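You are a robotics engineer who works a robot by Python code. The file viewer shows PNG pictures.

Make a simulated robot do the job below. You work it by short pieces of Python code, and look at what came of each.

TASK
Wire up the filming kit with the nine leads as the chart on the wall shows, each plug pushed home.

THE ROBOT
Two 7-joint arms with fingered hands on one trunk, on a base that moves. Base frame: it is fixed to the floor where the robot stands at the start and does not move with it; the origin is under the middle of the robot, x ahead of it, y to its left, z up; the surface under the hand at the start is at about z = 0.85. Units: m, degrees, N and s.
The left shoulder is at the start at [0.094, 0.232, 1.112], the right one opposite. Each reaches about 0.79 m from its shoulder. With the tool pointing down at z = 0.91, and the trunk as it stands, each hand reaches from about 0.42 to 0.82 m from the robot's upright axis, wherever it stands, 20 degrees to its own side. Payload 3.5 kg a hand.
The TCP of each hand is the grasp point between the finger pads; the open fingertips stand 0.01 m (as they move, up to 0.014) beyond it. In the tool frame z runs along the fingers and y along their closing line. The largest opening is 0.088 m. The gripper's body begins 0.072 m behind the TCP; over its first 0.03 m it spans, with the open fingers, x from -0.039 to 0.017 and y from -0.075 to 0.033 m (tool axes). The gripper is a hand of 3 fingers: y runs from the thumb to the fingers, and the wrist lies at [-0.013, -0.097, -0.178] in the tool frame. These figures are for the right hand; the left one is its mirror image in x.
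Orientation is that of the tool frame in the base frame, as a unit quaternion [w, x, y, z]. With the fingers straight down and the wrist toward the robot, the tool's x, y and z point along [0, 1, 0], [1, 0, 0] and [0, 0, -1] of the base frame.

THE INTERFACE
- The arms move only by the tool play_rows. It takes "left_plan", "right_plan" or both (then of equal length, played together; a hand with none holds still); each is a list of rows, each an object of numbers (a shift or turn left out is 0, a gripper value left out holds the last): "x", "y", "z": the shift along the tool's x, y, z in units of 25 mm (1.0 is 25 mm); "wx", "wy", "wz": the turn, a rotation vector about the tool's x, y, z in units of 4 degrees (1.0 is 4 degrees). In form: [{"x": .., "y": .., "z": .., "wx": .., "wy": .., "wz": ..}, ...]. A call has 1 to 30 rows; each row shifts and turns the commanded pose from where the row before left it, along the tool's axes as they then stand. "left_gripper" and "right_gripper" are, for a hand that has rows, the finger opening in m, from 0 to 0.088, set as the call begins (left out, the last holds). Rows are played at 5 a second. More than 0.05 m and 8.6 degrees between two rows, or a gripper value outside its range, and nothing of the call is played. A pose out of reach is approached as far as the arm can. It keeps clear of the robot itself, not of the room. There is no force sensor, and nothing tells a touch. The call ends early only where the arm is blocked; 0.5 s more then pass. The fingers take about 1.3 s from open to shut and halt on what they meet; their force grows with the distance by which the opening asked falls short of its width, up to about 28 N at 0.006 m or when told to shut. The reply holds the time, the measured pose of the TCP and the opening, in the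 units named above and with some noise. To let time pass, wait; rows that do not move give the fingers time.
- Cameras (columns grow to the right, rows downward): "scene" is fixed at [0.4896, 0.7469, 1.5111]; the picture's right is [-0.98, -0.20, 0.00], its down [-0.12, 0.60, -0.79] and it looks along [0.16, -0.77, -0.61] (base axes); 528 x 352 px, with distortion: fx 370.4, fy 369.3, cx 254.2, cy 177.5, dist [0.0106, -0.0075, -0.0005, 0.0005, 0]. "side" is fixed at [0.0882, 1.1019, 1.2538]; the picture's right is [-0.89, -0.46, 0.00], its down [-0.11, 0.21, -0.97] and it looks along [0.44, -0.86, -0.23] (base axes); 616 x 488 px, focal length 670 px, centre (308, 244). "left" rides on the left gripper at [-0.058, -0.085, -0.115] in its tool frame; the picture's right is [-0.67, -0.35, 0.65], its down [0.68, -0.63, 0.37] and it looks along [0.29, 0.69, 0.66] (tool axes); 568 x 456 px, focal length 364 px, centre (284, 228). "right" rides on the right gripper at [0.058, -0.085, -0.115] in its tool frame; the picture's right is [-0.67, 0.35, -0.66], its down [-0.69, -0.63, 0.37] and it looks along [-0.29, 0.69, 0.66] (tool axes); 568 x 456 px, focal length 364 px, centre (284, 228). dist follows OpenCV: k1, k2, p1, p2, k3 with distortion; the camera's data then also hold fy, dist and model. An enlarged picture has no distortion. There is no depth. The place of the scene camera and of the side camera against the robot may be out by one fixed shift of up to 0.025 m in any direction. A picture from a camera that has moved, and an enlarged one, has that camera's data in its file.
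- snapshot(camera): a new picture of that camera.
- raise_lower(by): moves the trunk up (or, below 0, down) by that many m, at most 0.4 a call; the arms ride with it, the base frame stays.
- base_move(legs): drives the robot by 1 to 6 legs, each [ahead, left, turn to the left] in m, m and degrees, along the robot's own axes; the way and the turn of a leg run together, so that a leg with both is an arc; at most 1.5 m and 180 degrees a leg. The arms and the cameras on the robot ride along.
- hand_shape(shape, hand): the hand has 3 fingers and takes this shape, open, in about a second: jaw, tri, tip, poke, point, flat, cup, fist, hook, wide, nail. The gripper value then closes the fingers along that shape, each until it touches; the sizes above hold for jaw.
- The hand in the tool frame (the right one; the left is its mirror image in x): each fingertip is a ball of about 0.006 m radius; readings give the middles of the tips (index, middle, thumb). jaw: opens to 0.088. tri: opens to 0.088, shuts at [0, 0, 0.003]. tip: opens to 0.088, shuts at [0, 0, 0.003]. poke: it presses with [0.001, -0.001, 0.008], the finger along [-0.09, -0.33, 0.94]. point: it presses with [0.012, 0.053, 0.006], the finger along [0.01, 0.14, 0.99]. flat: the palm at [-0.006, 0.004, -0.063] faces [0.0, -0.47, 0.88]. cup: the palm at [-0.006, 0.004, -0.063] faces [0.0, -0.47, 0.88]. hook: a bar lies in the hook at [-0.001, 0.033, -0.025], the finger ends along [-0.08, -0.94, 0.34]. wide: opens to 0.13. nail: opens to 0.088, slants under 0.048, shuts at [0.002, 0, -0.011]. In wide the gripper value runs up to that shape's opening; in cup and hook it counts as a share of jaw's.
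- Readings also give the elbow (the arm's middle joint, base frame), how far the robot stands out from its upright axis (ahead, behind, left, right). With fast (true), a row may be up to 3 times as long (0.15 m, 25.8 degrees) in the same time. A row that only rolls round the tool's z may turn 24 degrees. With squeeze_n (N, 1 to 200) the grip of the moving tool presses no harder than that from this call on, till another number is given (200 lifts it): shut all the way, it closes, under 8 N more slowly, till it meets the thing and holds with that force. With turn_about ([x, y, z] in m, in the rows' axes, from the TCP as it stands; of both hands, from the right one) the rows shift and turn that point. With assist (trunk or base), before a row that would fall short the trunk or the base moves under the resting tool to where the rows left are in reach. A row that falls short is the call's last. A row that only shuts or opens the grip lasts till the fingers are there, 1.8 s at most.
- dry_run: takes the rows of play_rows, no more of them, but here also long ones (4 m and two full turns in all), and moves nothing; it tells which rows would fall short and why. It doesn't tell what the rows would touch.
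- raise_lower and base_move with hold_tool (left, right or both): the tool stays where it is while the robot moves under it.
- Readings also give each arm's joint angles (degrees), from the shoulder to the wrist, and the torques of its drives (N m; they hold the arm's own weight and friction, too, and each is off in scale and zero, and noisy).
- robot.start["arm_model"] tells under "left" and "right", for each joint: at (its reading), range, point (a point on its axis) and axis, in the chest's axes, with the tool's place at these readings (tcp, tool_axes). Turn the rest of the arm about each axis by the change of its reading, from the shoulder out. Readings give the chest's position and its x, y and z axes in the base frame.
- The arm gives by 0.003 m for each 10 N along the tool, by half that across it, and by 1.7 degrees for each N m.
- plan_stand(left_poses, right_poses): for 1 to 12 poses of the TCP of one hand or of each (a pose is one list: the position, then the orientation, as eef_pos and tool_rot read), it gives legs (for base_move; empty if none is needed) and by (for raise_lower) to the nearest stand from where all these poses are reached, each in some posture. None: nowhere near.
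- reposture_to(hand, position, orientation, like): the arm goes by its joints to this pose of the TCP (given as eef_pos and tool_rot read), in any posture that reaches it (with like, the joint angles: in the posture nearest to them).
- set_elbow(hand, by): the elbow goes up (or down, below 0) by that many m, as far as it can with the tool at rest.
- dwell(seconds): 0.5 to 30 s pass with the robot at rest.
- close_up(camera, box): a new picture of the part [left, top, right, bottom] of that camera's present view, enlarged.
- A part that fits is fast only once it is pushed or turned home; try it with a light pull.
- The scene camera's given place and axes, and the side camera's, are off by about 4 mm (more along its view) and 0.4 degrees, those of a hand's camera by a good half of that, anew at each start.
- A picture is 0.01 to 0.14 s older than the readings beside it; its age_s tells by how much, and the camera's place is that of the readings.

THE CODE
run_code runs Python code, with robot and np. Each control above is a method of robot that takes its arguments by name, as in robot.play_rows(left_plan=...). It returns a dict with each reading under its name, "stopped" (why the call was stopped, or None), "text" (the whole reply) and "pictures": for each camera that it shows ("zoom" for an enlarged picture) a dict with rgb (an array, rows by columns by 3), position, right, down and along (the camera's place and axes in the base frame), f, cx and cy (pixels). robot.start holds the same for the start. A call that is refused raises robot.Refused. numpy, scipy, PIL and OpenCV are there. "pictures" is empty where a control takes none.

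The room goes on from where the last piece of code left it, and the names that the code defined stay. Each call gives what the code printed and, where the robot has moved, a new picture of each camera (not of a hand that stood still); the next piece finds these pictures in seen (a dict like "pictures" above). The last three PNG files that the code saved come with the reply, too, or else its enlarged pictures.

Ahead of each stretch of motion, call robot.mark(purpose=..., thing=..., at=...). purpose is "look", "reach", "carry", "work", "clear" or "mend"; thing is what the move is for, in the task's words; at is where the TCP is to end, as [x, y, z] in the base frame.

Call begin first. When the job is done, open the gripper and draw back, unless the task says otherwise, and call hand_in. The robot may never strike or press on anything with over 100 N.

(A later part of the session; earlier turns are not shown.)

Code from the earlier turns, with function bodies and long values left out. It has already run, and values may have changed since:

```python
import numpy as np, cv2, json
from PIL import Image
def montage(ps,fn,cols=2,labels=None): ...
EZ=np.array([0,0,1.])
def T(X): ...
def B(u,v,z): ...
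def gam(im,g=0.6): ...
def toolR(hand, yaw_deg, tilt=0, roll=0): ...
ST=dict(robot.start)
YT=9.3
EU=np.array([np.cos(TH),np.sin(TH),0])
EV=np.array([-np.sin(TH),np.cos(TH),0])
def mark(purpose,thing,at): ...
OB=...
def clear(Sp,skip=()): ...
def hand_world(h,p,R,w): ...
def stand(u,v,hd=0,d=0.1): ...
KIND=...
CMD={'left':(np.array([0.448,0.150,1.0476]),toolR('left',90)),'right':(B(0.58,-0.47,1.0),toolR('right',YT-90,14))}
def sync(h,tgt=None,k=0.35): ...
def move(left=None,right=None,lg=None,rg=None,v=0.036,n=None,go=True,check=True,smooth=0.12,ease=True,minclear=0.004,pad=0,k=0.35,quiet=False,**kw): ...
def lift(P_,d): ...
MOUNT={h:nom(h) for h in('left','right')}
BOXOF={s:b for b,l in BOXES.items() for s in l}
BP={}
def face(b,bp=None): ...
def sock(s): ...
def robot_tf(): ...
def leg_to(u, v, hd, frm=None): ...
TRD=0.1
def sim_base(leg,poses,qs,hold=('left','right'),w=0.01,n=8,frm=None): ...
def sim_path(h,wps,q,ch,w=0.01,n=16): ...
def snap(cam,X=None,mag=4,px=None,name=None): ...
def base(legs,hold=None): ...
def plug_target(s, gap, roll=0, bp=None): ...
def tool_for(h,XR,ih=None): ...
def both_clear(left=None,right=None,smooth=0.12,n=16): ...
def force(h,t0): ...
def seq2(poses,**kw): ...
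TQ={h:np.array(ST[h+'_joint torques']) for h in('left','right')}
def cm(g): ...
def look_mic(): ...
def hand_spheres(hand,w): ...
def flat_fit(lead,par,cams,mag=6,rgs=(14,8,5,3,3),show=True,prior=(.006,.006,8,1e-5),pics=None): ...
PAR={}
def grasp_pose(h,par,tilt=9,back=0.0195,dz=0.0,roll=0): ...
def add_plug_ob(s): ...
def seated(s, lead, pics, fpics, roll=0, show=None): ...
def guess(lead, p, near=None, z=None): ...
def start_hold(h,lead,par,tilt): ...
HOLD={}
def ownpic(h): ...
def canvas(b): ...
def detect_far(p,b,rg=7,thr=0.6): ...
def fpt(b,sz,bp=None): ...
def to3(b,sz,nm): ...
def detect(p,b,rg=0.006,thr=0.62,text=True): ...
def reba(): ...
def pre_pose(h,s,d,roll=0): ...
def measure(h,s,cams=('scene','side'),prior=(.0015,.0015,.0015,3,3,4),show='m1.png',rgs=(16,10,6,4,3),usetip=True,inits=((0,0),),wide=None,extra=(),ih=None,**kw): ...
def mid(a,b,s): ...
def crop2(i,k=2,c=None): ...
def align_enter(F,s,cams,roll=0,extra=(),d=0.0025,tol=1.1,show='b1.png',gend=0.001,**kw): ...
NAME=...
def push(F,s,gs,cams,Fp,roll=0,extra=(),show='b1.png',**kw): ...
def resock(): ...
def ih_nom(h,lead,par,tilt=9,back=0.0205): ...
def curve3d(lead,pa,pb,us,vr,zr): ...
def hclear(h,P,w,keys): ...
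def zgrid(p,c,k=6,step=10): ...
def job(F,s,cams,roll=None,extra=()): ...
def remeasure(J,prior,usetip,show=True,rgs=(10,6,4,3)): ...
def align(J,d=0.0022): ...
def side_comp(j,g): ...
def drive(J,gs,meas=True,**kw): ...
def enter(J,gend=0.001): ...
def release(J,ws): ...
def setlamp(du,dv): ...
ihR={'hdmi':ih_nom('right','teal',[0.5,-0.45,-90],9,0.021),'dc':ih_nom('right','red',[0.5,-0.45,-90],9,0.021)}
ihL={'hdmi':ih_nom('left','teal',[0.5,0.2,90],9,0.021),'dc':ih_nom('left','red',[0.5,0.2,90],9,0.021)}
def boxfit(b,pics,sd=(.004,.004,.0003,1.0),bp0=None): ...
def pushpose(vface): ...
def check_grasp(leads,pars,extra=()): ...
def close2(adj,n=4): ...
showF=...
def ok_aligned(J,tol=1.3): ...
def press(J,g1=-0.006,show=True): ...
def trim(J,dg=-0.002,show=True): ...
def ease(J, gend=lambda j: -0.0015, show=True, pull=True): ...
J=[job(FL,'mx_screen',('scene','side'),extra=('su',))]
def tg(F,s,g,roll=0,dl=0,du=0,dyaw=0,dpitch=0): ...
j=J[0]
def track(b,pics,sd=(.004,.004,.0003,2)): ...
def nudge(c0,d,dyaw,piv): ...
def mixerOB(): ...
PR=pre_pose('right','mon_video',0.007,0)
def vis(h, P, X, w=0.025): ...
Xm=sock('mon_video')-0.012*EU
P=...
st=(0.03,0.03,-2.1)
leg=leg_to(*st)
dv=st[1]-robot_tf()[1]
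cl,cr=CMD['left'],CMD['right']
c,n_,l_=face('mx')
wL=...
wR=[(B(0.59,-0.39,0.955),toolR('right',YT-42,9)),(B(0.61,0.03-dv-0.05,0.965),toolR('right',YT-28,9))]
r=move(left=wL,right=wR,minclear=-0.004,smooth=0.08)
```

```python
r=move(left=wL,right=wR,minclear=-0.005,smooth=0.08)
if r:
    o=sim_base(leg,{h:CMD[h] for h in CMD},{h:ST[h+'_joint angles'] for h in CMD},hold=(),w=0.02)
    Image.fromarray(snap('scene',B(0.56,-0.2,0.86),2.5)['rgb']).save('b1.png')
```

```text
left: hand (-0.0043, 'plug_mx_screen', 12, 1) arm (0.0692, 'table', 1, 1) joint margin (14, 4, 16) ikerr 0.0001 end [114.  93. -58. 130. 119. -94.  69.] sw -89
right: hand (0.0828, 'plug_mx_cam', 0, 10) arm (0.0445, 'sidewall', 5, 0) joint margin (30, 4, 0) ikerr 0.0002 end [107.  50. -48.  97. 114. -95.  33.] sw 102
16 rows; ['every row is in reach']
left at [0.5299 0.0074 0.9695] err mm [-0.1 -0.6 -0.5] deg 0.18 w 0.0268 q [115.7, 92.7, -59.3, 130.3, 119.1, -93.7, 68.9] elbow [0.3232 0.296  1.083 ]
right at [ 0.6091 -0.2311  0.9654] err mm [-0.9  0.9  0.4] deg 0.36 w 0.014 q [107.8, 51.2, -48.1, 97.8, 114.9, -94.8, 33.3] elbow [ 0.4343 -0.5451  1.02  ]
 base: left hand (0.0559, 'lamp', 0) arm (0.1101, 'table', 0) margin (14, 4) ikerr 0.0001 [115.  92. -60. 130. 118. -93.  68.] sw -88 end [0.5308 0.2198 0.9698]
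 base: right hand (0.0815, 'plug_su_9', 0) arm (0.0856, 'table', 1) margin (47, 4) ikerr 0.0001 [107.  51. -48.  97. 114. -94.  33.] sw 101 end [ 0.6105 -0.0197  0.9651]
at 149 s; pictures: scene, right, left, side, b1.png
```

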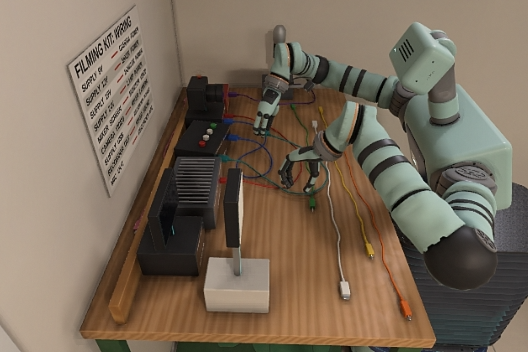

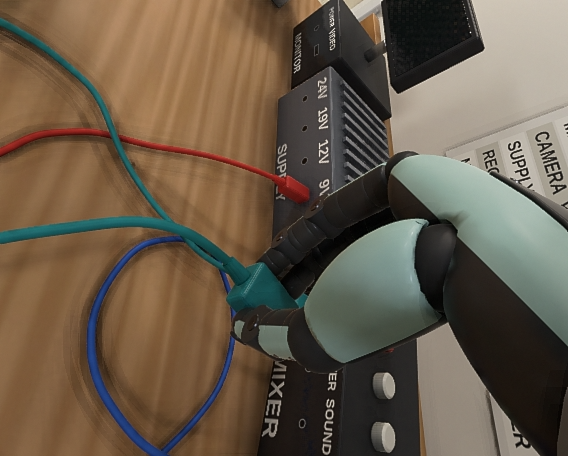

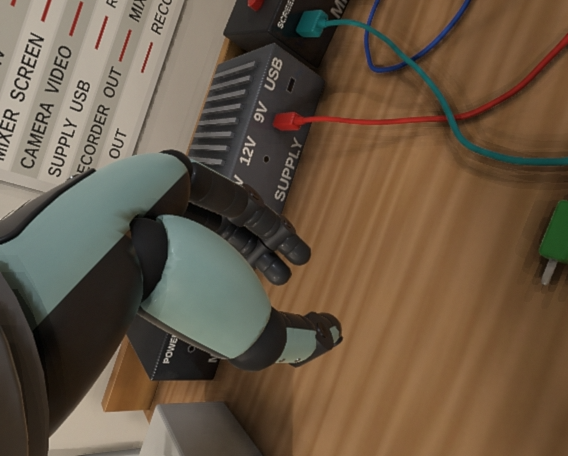

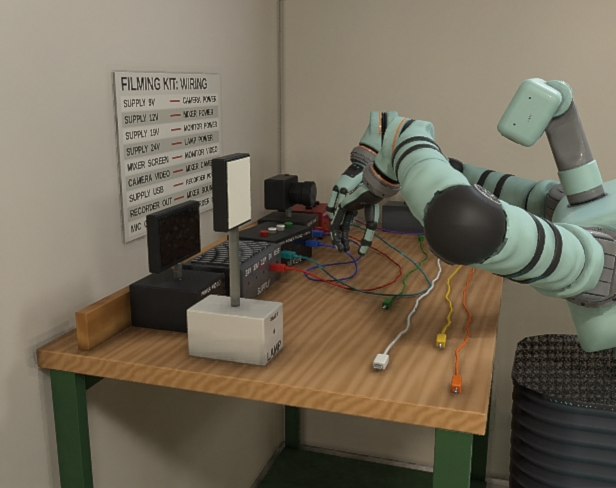

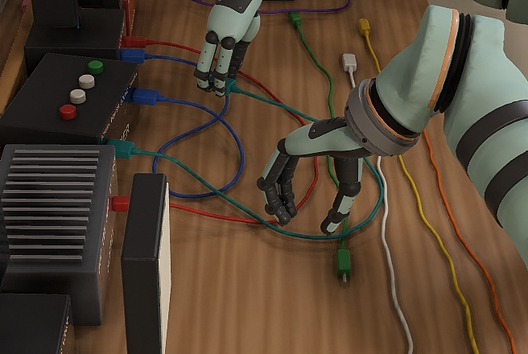

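```python
base([leg_to(*st)])
cr=CMD['right'];PR=pre_pose('right','mon_video',0.007,0)
wR=[(B(0.64,0.055,0.935),toolR('right',YT-10,9)),(PR[0]-0.025*EU+0.006*EZ-0.003*EV,PR[1]),PR]
print(both_clear(None,wR))
r=move(right=wR,pad=1,smooth=0.08,v=0.028)
if r:
    TQ['right']=np.array(ST['right_joint torques'])
    FR=measure('right','mon_video',cams=('scene','left'),extra=('su',),prior=(.0015,.0015,.0015,3,3,3),show=None,inits=((0,0),(3,0),(-3,0),(0,3),(0,-3)));showF(FR)
```

```text
stand [ 0.0306  0.0321 -2.4   ] stands out [0.615, 0.264, 0.548, 0.421]
(0.106, 11)
right: hand (0.0198, 'mon', 0, 10) arm (0.0608, 'table', 5, 8) joint margin (42, 2, 10) ikerr 0.0001 end [109.  19. -44.  49. 111. -89. -20.] sw 115
10 rows; ['every row is in reach']
right at [0.7067 0.0994 0.8927] err mm [ 2.3  0.5 -1.8] deg 0.5 w 0.0139 q [108.9, 19.5, -43.8, 49.7, 111.7, -89.6, -19.1] elbow [ 0.4661 -0.1735  0.9836]
right right:69pts med0.62; scene:28pts med0.17; left:43pts med0.62; scene/mon:3f rms0.21; left/mon:4f rms0.14
  in hand: front mm [19.3 -1.8 -2.9] roll/pitch-down/yaw [-2.6 -0.9 -0.5] maxprior 0.5 los -1.1 score 101 [96, 93, 101, 94, 98]
  tip vs mon_video: depth -5.98 left -1.81 up 0.77 mm | yaw -2.9 pitch-up 3.3 roll -1.7 | sd [0.27 0.2  0.22 0.36 0.31 0.64]
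at 153 s; pictures: scene, right, left, side, b1.png
```

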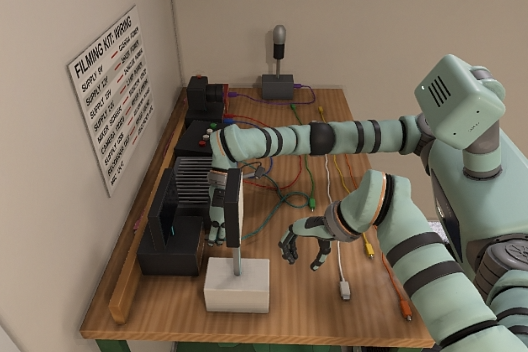

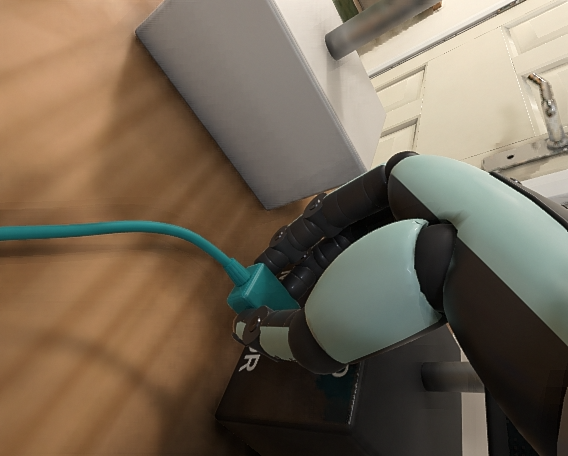

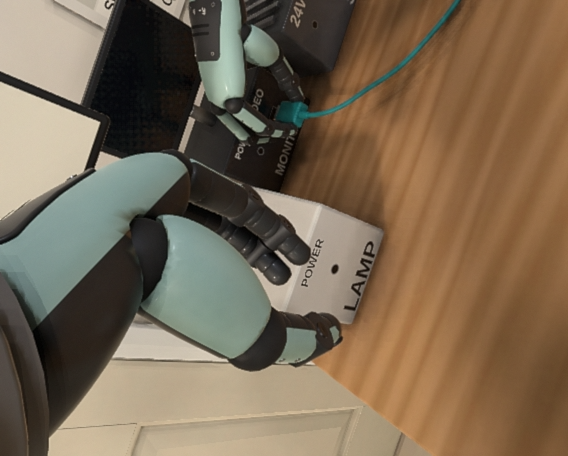

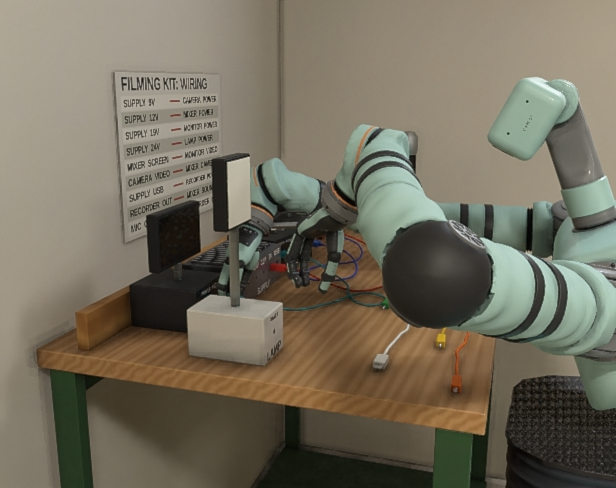

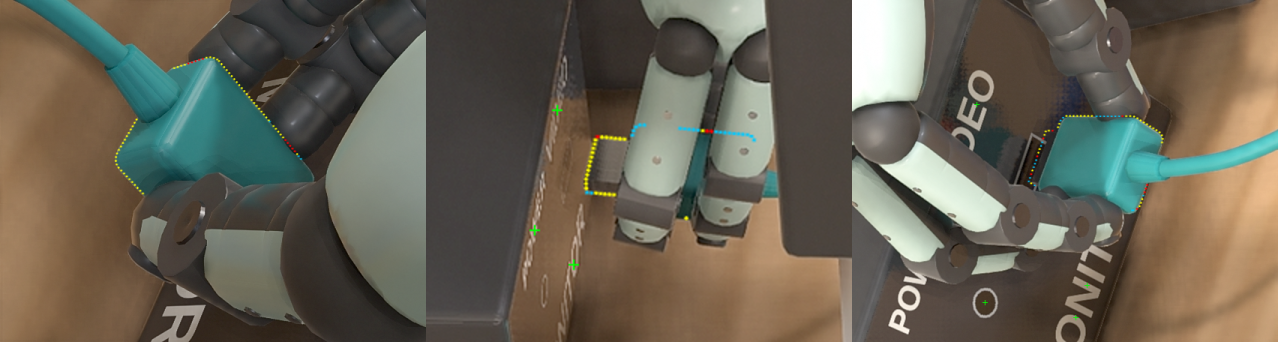

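```python
J=[job(FR,'mon_video',('scene','left'),extra=('su',))]
align(J)
if ok_aligned(J):
    enter(J)
    if J[0]['G']['off'][0]>2.5: press(J,-0.006)
```

```text
right reading minus command mm [0.1 0.3 1. ] deg 0.45 w 0.0139 force [-0.5 -0.4  0.5]
right right:69pts med0.48; scene:23pts med0.74; left:47pts med0.61; right/mon:1f rms0.48; scene/mon:3f rms0.33; left/mon:4f rms0.16
  in hand: front mm [19.3 -1.5 -2.9] roll/pitch-down/yaw [-2.6 -0.9  0. ] maxprior 0.5 los -0.9 score 102 
  tip vs mon_video: depth -2.14 left 0.51 up 1.55 mm | yaw 0.8 pitch-up 0.5 roll -0.1 | sd [0.21 0.16 0.18 0.35 0.26 0.63]
  box [0.7392 0.1169 0.8908 0.2959]
at 154 s; pictures: scene, side, b1.png
```

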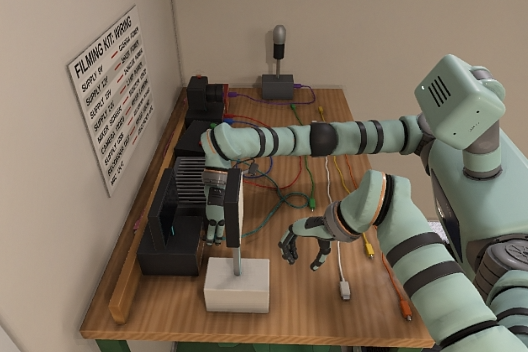

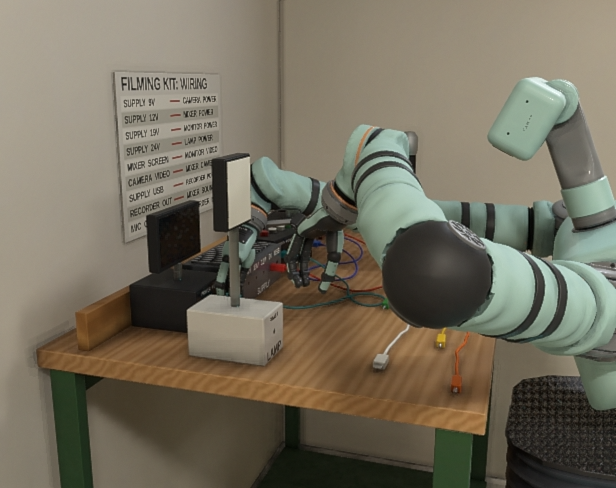

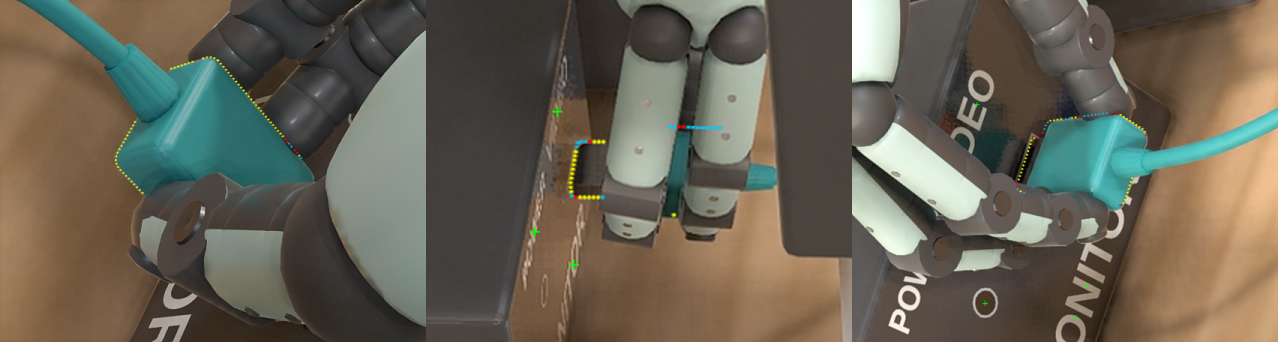

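```python
enter(J)
if J[0]['G']['off'][0]>2.5: press(J,-0.006)
```

```text
right reading minus command mm [-4.1  2.   1.6] deg 0.22 w 0.0139 force [ 7.7 -0.3  0.2]
right right:73pts med0.50; scene:4pts med0.28; left:33pts med0.42; right/mon:1f rms0.24; left/mon:6f rms0.18
  in hand: front mm [17.8 -2.1 -3.8] roll/pitch-down/yaw [-1.7  0.6 -2. ] maxprior 0.7 los -1.0 score 79 
  tip vs mon_video: depth 3.68 left 0.18 up -0.18 mm | yaw -2.1 pitch-up -1.8 roll 1.1 | sd [0.28 0.2  0.26 0.42 0.34 0.62]
  box [0.7386 0.1169 0.8909 0.3401]
right reading minus command mm [-4.7  3.5  1.9] deg 0.48 w 0.0141 force [15.  -1.  -0.9]
right right:65pts med0.39; scene:5pts med0.56; left:35pts med0.70; right/mon:1f rms0.49; left/mon:7f rms0.16
  in hand: front mm [15.5 -2.8 -4.2] roll/pitch-down/yaw [-0.4  0.9 -5.9] maxprior 0.4 los -0.3 score 78 
  tip vs mon_video: depth 6.99 left -0.62 up -0.24 mm | yaw -5.7 pitch-up -2.2 roll 2.3 | sd [0.23 0.17 0.17 0.39 0.32 0.65]
  box [0.7388 0.1172 0.8909 0.3591]
at 156 s; pictures: scene, right, side, b1.png
```

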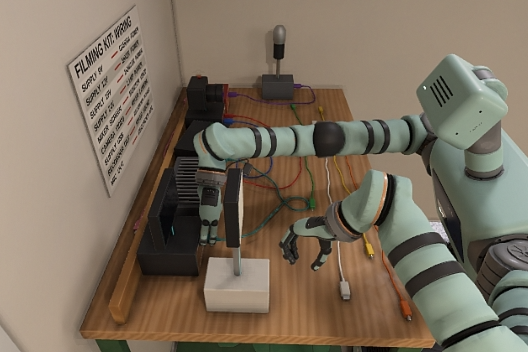

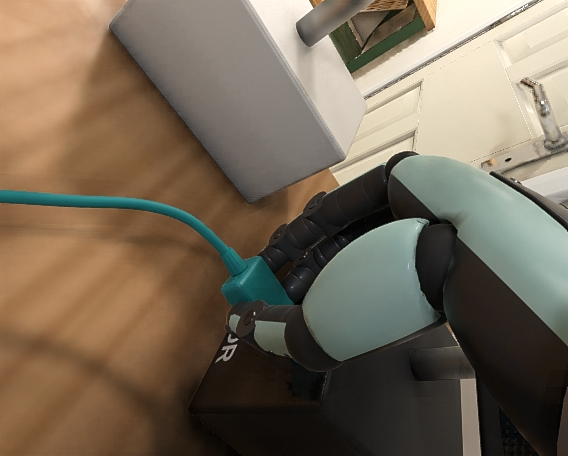

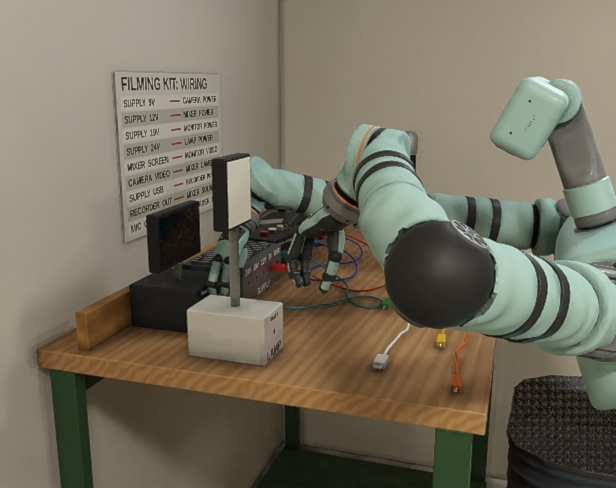

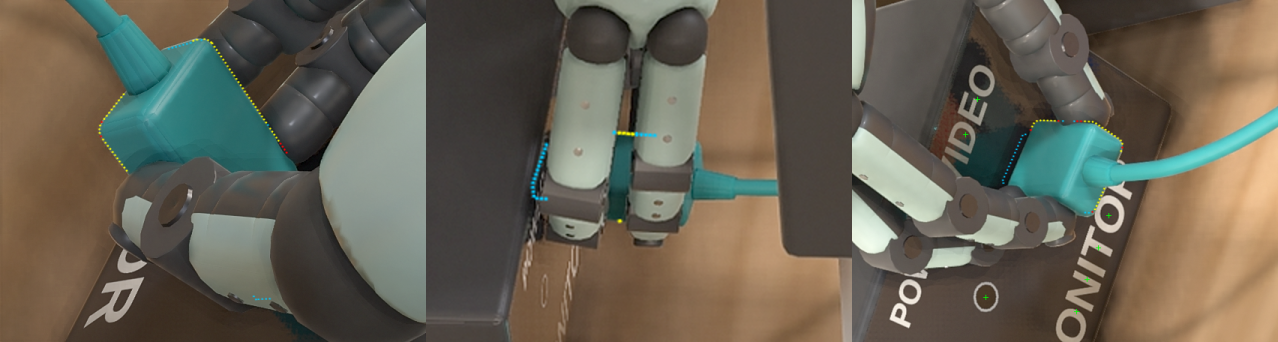

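```python
def trim2(J,dg=-0.001,show=True,ky=0.55):
    P={}
    for j in J:
        o=j['G']['off'];a0=np.array([j['g'],side_comp(j,j['g']),j.get('du',0),j.get('dy',0)])
        dy=-ky*np.clip(o[3],-7,7);j['dy']=j.get('dy',0)+dy
        j['dl']=j.get('dl',0)+np.clip(o[3]/2.4*0.6,-2,2)/1000;j['du']=j.get('du',0)+np.clip(o[4]/2.2,-2.5,2.5)/1000;j['g']+=dg(j) if callable(dg) else dg
        a1=np.array([j['g'],side_comp(j,j['g']),j['du'],j['dy']]);P[j['h']]=[tg(j['F'],j['s'],a[0],j['roll'],a[1],a[2],a[3]) for a in(.45*a0+.55*a1,a1)];print(j['h'],'to',np.round(a1,4),'shift',(T(P[j['h']][-1][0]-CMD[j['h']][0])*1000).round(1))
    seq2(P);remeasure(J,(.002,.001,.001,2,2,3),False,rgs=(16,10,6,4,3),show=show)
trim2(J,-0.0015)
```

```text
right to [-0.0075 -0.0029 -0.001   3.1444] shift [ 1.5 -2.9 -1. ]
right reading minus command mm [-2.9  3.7  2.6] deg 0.61 w 0.015 force [12.8 -1.4  0.7]
right right:77pts med0.41; scene:4pts med0.13; left:34pts med0.36; right/mon:1f rms0.37; left/mon:7f rms0.16
  in hand: front mm [15.8 -2.3 -3.6] roll/pitch-down/yaw [-1.2  0.9 -4.1] maxprior 0.6 los -0.3 score 89 
  tip vs mon_video: depth 8.77 left -0.26 up -0.27 mm | yaw -1.9 pitch-up -2.0 roll 1.6 | sd [0.22 0.16 0.17 0.38 0.3  0.6 ]
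  box [0.7396 0.1163 0.8909 0.5386]
at 157 s; pictures: scene, side, b1.png
```

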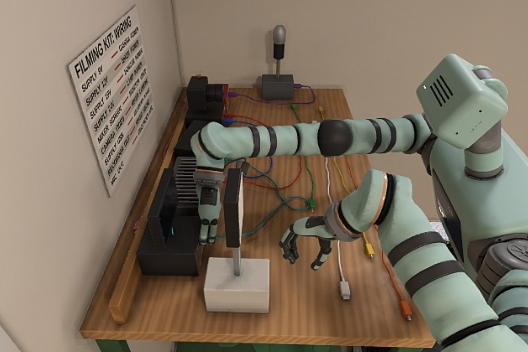

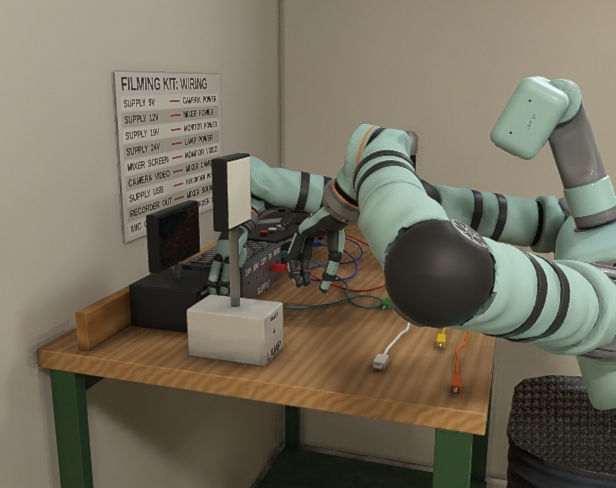

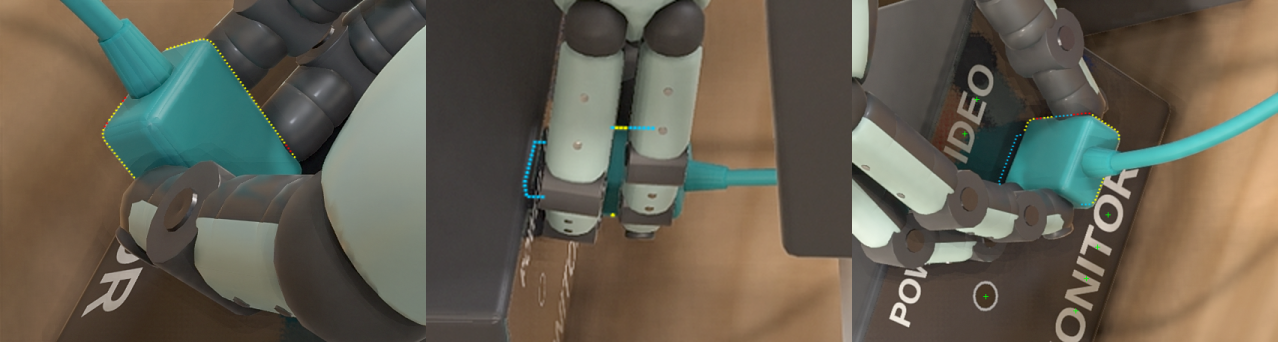

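```python
trim2(J,-0.0015,ky=0.8)
G=J[0]['G'];Image.fromarray(crop2(gam(snap('left',sock('mon_video')-0.004*EU,6)['rgb']),2)).save('b2.png')
```

```text
right to [-0.009  -0.0038 -0.0019  4.637 ] shift [ 1.5 -1.3 -0.9]
right reading minus command mm [-6.1  4.2  3.2] deg 1.41 w 0.0151 force [10.7 -2.6 -1.4]
right right:77pts med0.33; scene:3pts med0.54; left:28pts med0.51; left/mon:7f rms0.19
  in hand: front mm [16.9 -1.2 -3.2] roll/pitch-down/yaw [-2.6  0.5 -1.1] maxprior 0.5 los -0.8 score 85 
  tip vs mon_video: depth 9.35 left 0.22 up -0.19 mm | yaw 1.8 pitch-up -1.6 roll 0.3 | sd [0.37 0.17 0.2  0.41 0.32 0.65]
  box [0.7393 0.1169 0.8913 0.5616]
at 158 s; pictures: scene, side, b1.png, b2.png
```

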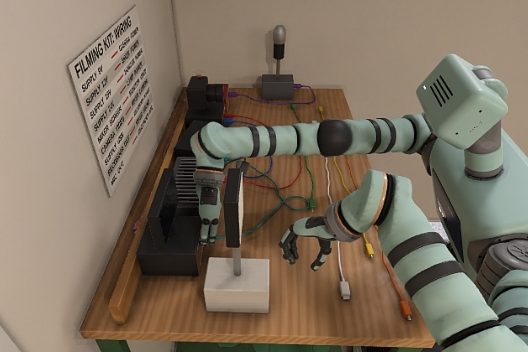

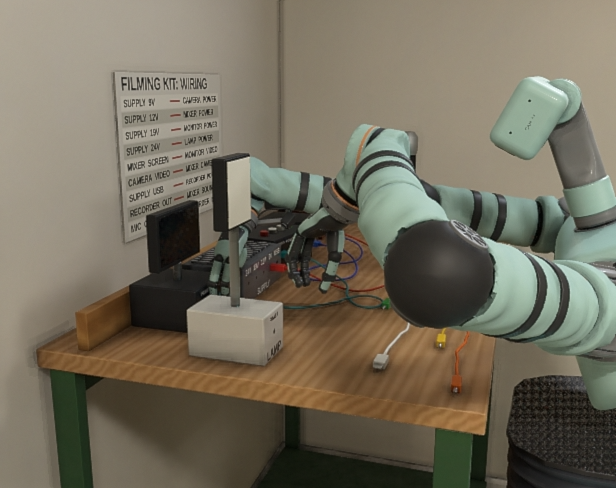

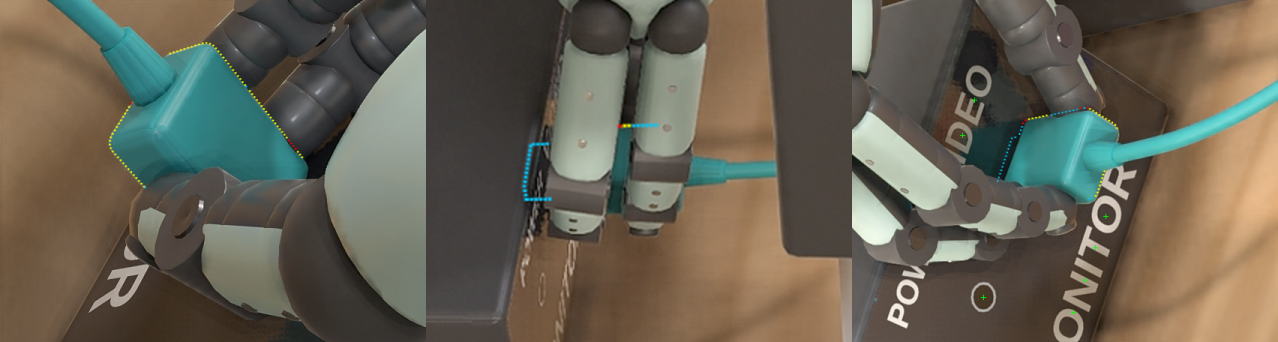

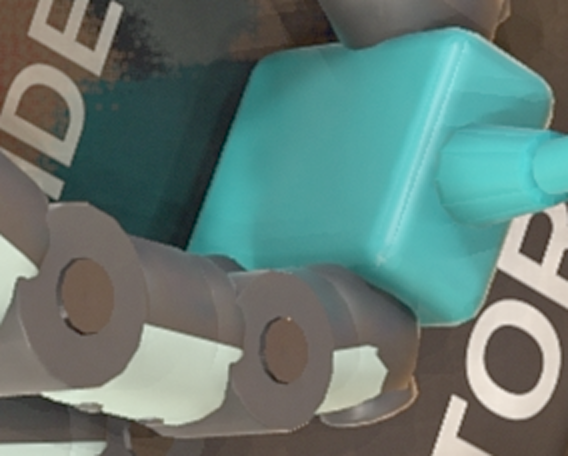

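```python
def ease2(J,g,show=True,keep=0.3):
    mark('work','light pull on '+' and '.join(f"{HOLD[j['h']]} plug in {NAME[j['s']]}" for j in J),tg(J[0]['F'],J[0]['s'],-0.001,J[0]['roll'])[0]);P={}
    for j in J:
        a0=np.array([j['g'],side_comp(j,j['g']),j.get('du',0),j.get('dy',0)]);a1=np.array([g(j) if callable(g) else g,j.get('dl0',0),keep*j.get('du',0),keep*j.get('dy',0)])
        P[j['h']]=[tg(j['F'],j['s'],a[0],j['roll'],a[1],a[2],a[3]) for a in(0.5*(a0+a1),a1)];j['g']=a1[0]
    seq2(P);remeasure(J,(.003,.001,.001,2,2,3),False,rgs=(16,10,6,4,3),show=show)
J[0]['dl0']=-0.0005
ease2(J,-0.0012)
```

```text
right reading minus command mm [-2.5 -0.1  1.7] deg 1.91 w 0.0152 force [-4.9  1.8 -0.4]
right right:74pts med0.40; scene:3pts med0.38; left:27pts med0.46; left/mon:7f rms0.21
  in hand: front mm [20.6 -0.4 -2.7] roll/pitch-down/yaw [-3.2  0.6  4.7] maxprior 0.5 los -1.2 score 81 
  tip vs mon_video: depth 9.01 left 0.57 up -0.20 mm | yaw 3.9 pitch-up -1.7 roll -0.6 | sd [0.36 0.17 0.19 0.41 0.33 0.62]
  box [0.739  0.1166 0.8911 0.5751]
at 159 s; pictures: scene, right, side, b1.png
```

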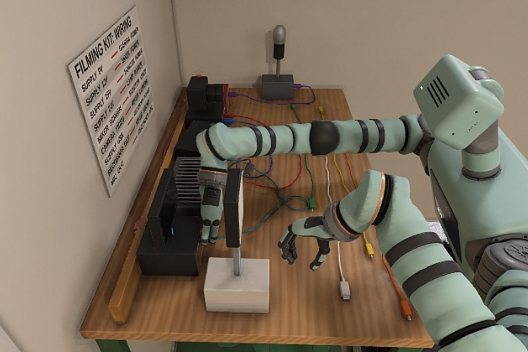

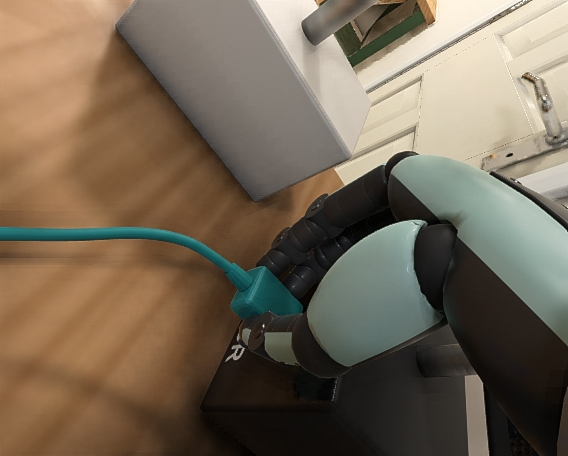

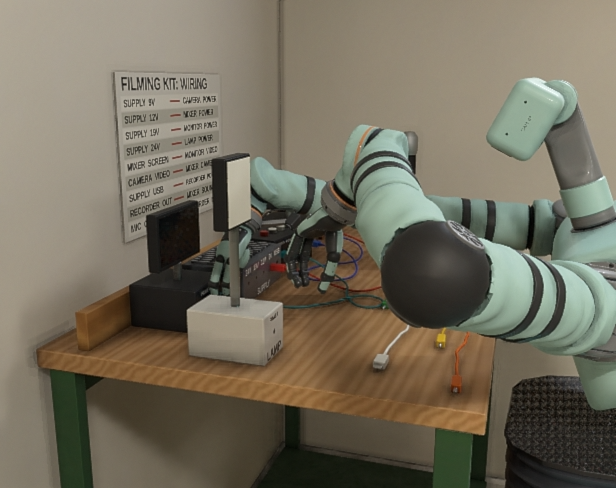

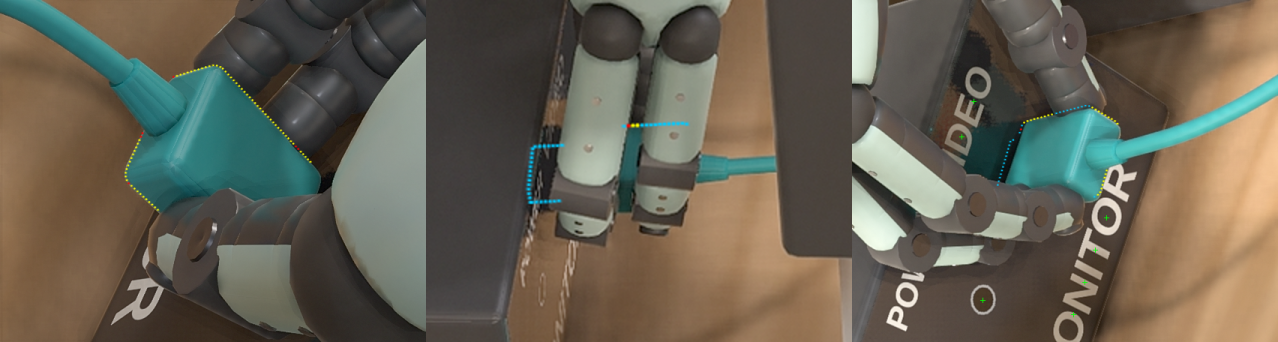

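```python
def rel(h,s,steps,meas=None,show=True):
    # steps: (along, left, up) in mm from the present command, in the socket's axes
    c,n,l=face(BOXOF[s]);c0=CMD[h]
    return [(c0[0]+(a*n+b*l+u*EZ)/1000,c0[1]) for a,b,u in steps]
mark('work','teal plug into MONITOR VIDEO',CMD['right'][0])
seq2({'right':rel('right','mon_video',[(4,-0.5,-0.5),(8,-2.0,-1.2)])})
remeasure(J,(.003,.001,.001,2,2,4),False,rgs=(16,10,6,4,3),show=False)
o=J[0]['G']['off']
if o[0]>9.1 and abs(o[3])<2.5:
    seq2({'right':rel('right','mon_video',[(-4.5,1.8,0.6)])})
    remeasure(J,(.003,.001,.001,2,2,4),False,rgs=(16,10,6,4,3))
```

```text
right reading minus command mm [-6.5  3.2  3.4] deg 1.63 w 0.0159 force [10.3 -0.7 -0.8]
right right:72pts med0.30; scene:4pts med0.90; left:32pts med0.62; left/mon:7f rms0.19
  in hand: front mm [18.3 -0.9 -3.1] roll/pitch-down/yaw [-1.4  0.1  2.8] maxprior 0.5 los -1.7 score 82 
  tip vs mon_video: depth 9.29 left 0.31 up -0.13 mm | yaw 2.3 pitch-up -1.2 roll 1.4 | sd [0.37 0.18 0.2  0.42 0.33 0.69]
  box [0.7398 0.1171 0.8908 0.5838]
right reading minus command mm [-2.9  1.9  0.8] deg 1.7 w 0.0156 force [ 1.9  1.2 -2.2]
right right:76pts med0.39; scene:3pts med0.63; left:34pts med0.60; left/mon:7f rms0.18
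  in hand: front mm [19.  -1.1 -2.7] roll/pitch-down/yaw [-1.3 -0.8  2.2] maxprior 0.5 los -1.5 score 84 
  tip vs mon_video: depth 9.20 left 0.20 up -0.08 mm | yaw 1.5 pitch-up -0.3 roll 1.3 | sd [0.34 0.18 0.19 0.41 0.33 0.62]
  box [0.7399 0.1171 0.8907 0.6102]
at 160 s; pictures: scene, side, b1.png
```

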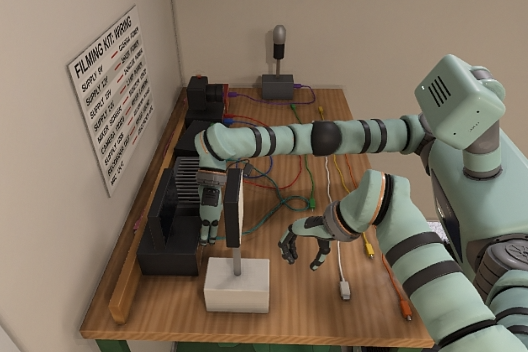

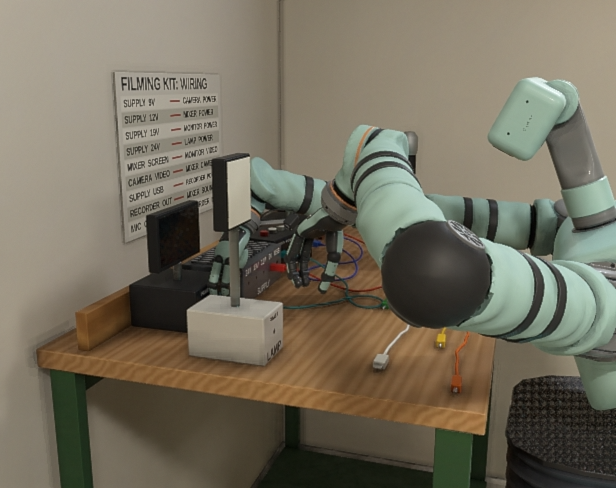

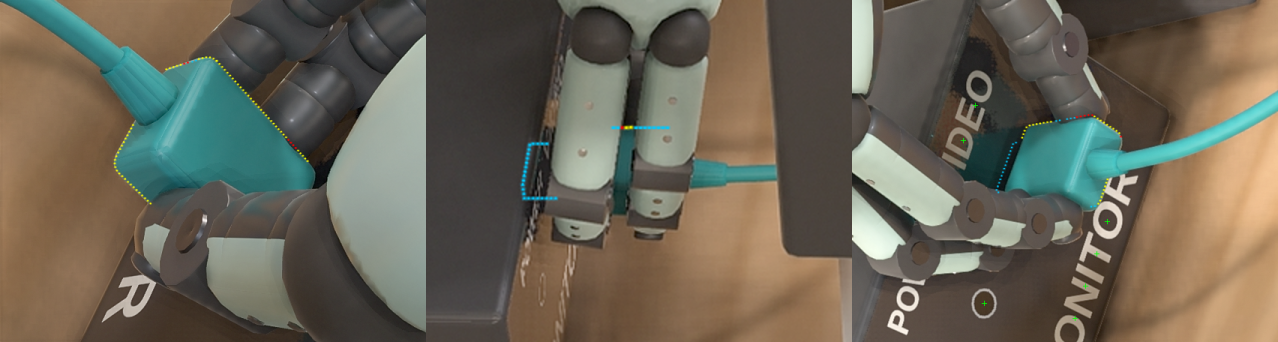

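```python
release(J,(0.032,));sync('right')
a=snap('scene',B(0.50,-0.05,0.86),5);b=snap('scene',B(0.48,-0.55,0.86),5);c=snap('side',B(0.50,-0.05,0.86),5);d=snap('scene',B(0.5,-0.2,0.86),2)
montage([a,b,c,d],'b2.png',2)
print(guess('green',a,B(0.482,-0.05,0.857)),guess('green',b,B(0.508,-0.6,0.857)))
```

```text
right w 0.0301 [[0.0054, 0.0209, 0.0026], [-0.0097, 0.0215, 0.0027], [0.0, -0.0225, 0.0028]] at [0.7212 0.1008 0.8932] vs cmd mm [-3.7  2.5  0.9]
[ 0.4821 -0.0609  0.8571] [ 0.5049 -0.5976  0.8571]
at 161 s; pictures: scene, right, side, b2.png
```

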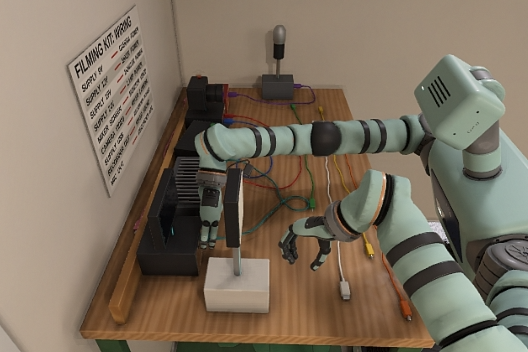

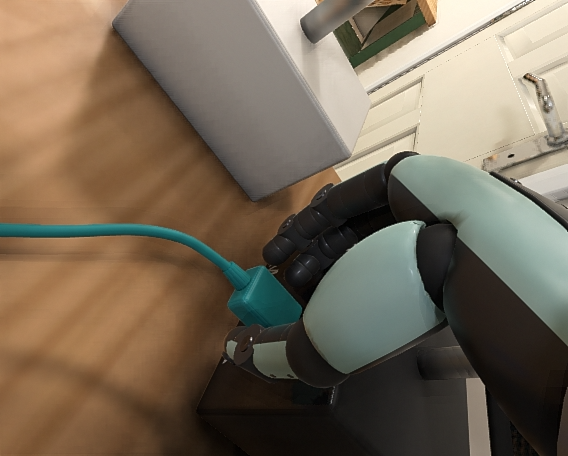

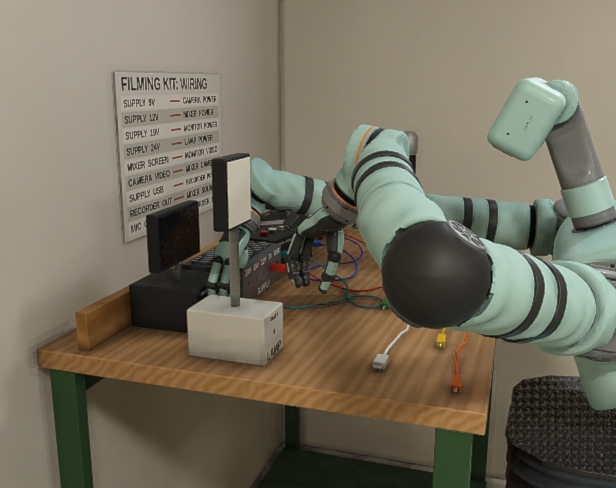

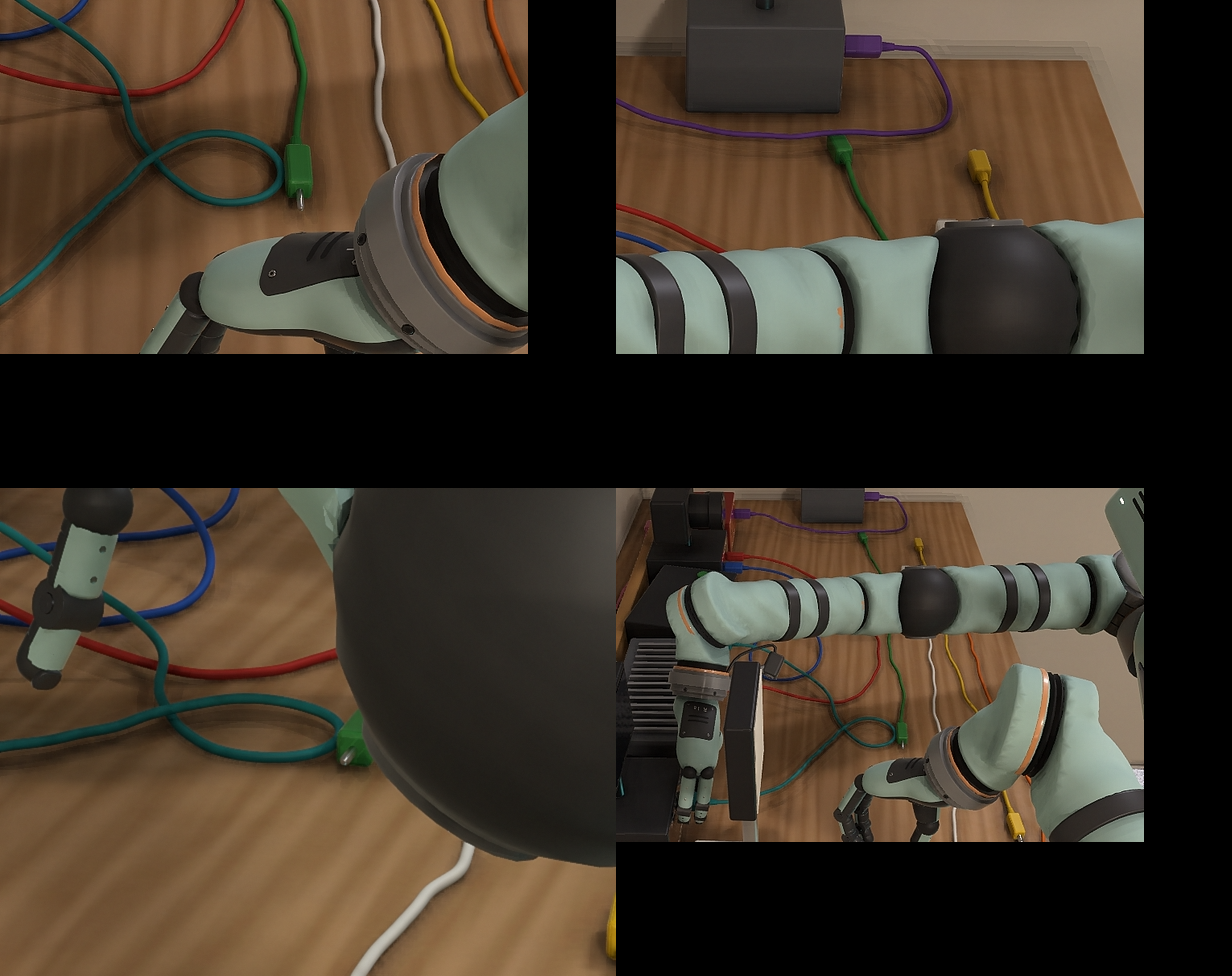

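```python
KIND['j3'].update(W=0.0125,H=0.0125)
pL,imL=flat_fit('green',[0.482,-0.047,90],['scene']);pR,imR=flat_fit('green',[0.508,-0.612,-79],['scene'])
PAR['greenL'],PAR['greenR']=pL,pR
GL=grasp_pose('left',pL,9,0.021);GR=grasp_pose('right',pR,9,0.021)
ihL['j3']=ih_nom('left','green',pL,9,0.021);ihR['j3']=ih_nom('right','green',pR,9,0.021)
qR=[105,55,-50,95,118,-92,25];qL=[112,90,-60,125,115,-92,65]
def relpose(st,u,dv,z,h,yaw): return (B(u+st[0]-0.03,st[1]+dv,z),toolR(h,YT+yaw+st[2],9))
for st in[(0.0,-0.17,-2),(-0.04,-0.17,-2),(-0.04,-0.22,-2),(-0.08,-0.2,-2),(-0.04,-0.17,-12),(-0.04,-0.12,-12)]:
    ch=stand(*st,TRD);print(st)
    sim_path('left',[relpose(st,0.53,0.19,0.97,'left',62),lift(GL,0.04),GL],qL,ch,0.026)
    sim_path('right',[relpose(st,0.6,-0.06,0.965,'right',-25),(B(0.53,-0.48,0.95),toolR('right',YT-60,9)),lift(GR,0.04),GR],qR,ch,0.026)
print('sockets')
for st in[(0.03,-0.25,-2),(0.03,-0.3,-2),(0.03,-0.35,-2),(0.01,-0.28,-10)]:
    ch=stand(*st,TRD);print(st)
    for rl in(-10,):
        P=tool_for('left',plug_target('mx_sound',0,rl),ihL['j3']);sim_path('left',[(B(0.58,-0.15,0.94),toolR('left',YT+30,9)),(P[0]-0.04*EU,P[1]),P],[105,55,-55,100,118,-90,25],ch,0.009)
    for rl in(0,-15):
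        P=tool_for('right',plug_target('rec_out',0,rl),ihR['j3']);sim_path('right',[(B(0.60,-0.56,0.94),toolR('right',YT-35,9)),(P[0]-0.04*EU,P[1]),P],[95,85,-55,100,120,-85,15],ch,0.009)
montage([crop2(imL[0]),crop2(imR[0])],'b2.png',2)
```

```text
green [ 0.4827 -0.0435 88.5163] [41]
green [  0.5091  -0.6101 -76.9539] [13]
(0.0, -0.17, -2)
  left: hand (0.1612, 'plug_su_9', 18, 15) arm (0.1147, 'table', 1, 16) joint margin (8, 4, 14) ikerr 0.0002 end [ 122.   65.  -82.  136.  107. -114.  134.] sw -70
  right: hand (0.0705, 'mic', 0, 15) arm (0.0343, 'sidewall', 5, 11) joint margin (22, 4, 16) ikerr 0.0001 end [ 73. 118. -54. 122. 102. -52.  33.] sw 76
(-0.04, -0.17, -2)
  left: hand (0.1612, 'plug_su_9', 18, 15) arm (0.1217, 'table', 2, 16) joint margin (13, 4, 3) ikerr 0.0002 end [ 118.   64.  -80.  128.  103. -111.  125.] sw -73
  right: hand (0.0705, 'mic', 0, 15) arm (0.0317, 'sidewall', 5, 16) joint margin (30, 4, 16) ikerr 0.0002 end [ 73. 109. -50. 114. 102. -59.  34.] sw 81
(-0.04, -0.22, -2)
  left: hand (0.1612, 'plug_su_9', 18, 15) arm (0.1216, 'table', 2, 16) joint margin (12, 4, 6) ikerr 0.0002 end [ 113.   74.  -76.  132.  100. -108.  117.] sw -77
  right: hand (0.0705, 'mic', 0, 15) arm (-0.0174, 'sidewall', 5, 16) joint margin (25, 4, 15) ikerr 0.0001 end [ 78. 104. -51. 119.  97. -67.  47.] sw 84
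(-0.08, -0.2, -2)
  left: hand (0.1612, 'plug_su_9', 18, 15) arm (0.1254, 'table', 3, 16) joint margin (14, 4, 0) ikerr 0.0002 end [ 113.   68.  -77.  122.   98. -106.  112.] sw -78
  right: hand (0.0705, 'mic', 0, 15) arm (0.0059, 'sidewall', 5, 16) joint margin (36, 4, 15) ikerr 0.0001 end [ 78.  97. -49. 108.  99. -69.  40.] sw 88
(-0.04, -0.17, -12)
  left: hand (0.1612, 'plug_su_9', 18, 15) arm (0.1052, 'table', 2, 16) joint margin (5, 4, 7) ikerr 0.0001 end [ 109.   80.  -71.  138.  108. -118.  130.] sw -79
  right: hand (0.0705, 'mic', 0, 15) arm (0.0133, 'sidewall', 5, 16) joint margin (37, 4, 16) ikerr 0.0001 end [ 84.  86. -50. 107.  98. -74.  39.] sw 93
(-0.04, -0.12, -12)
  left: hand (0.1593, 'lamp', 0, 0) arm (0.1061, 'table', 1, 16) joint margin (6, 4, 5) ikerr 0.0001 end [ 115.   69.  -77.  133.  110. -121.  138.] sw -76
  right: hand (0.0705, 'mic', 0, 15) arm (0.0585, 'sidewall', 5, 16) joint margin (44, 4, 6) ikerr 0.0001 end [ 79.  89. -47. 100. 103. -71.  27.] sw 94
sockets
(0.03, -0.25, -2)
  left: hand (-0.003, 'mixerC', 0, 16) arm (0.0419, 'table', 5, 13) joint margin (29, 4, 0) ikerr 0.0002 end [102.  32. -43.  54. 132. -93. -33.] sw -116
  right: hand (-0.0188, 'michead', 49, 6) arm (-0.0483, 'michead', 9, 13) joint margin (11, 5, 13) ikerr 0.0002 end [ 105.   54.  -51.   28.  152. -121.  -51.] sw 113
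  right: hand (0.0017, 'michead', 49, 5) arm (-0.031, 'sidewall', 5, 0) joint margin (22, 5, 11) ikerr 0.0002 end [ 106.   55.  -55.   40.  140. -118.  -45.] sw 109
(0.03, -0.3, -2)
  left: hand (-0.003, 'mixerC', 0, 16) arm (0.0407, 'table', 5, 13) joint margin (28, 5, 15) ikerr 0.0002 end [100.  39. -43.  58. 136. -95. -34.] sw -116
  right: hand (-0.0188, 'michead', 49, 6) arm (-0.062, 'sidewall', 5, 0) joint margin (15, 5, 13) ikerr 0.0002 end [ 103.   55.  -50.   42.  148. -113.  -45.] sw 112
  right: hand (0.0017, 'michead', 49, 5) arm (-0.062, 'sidewall', 5, 0) joint margin (24, 5, 13) ikerr 0.0002 end [ 106.   54.  -55.   48.  138. -114.  -39.] sw 107
(0.03, -0.35, -2)
  left: hand (-0.003, 'mixerC', 0, 16) arm (0.0424, 'table', 5, 13) joint margin (23, 5, 15) ikerr 0.0002 end [ 97.  46. -43.  61. 141. -98. -36.] sw -115
  right: hand (-0.0188, 'michead', 49, 6) arm (-0.062, 'sidewall', 5, 0) joint margin (20, 5, 13) ikerr 0.0002 end [ 102.   52.  -50.   49.  144. -107.  -40.] sw 111
  right: hand (0.0017, 'michead', 49, 5) arm (-0.062, 'sidewall', 5, 0) joint margin (27, 5, 13) ikerr 0.0002 end [ 107.   50.  -55.   51.  136. -111.  -34.] sw 105
(0.01, -0.28, -10)
  left: hand (-0.003, 'mixerC', 0, 16) arm (0.0446, 'table', 5, 13) joint margin (27, 4, 0) ikerr 0.0002 end [ 96.  50. -43.  63. 137. -93. -33.] sw -114
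  right: hand (-0.0188, 'michead', 49, 6) arm (-0.0482, 'michead', 10, 10) joint margin (13, 4, 13) ikerr 0.0278 end [ 109.   28.   17.   18.   83. -128.  -52.] sw -2
  right: hand (0.0017, 'michead', 49, 5) arm (-0.0408, 'sidewall', 5, 0) joint margin (3, 4, 14) ikerr 0.0221 end [ 118.   26.    8.    5.   69. -117.  -61.] sw 176
at 161 s; pictures: b2.png
```

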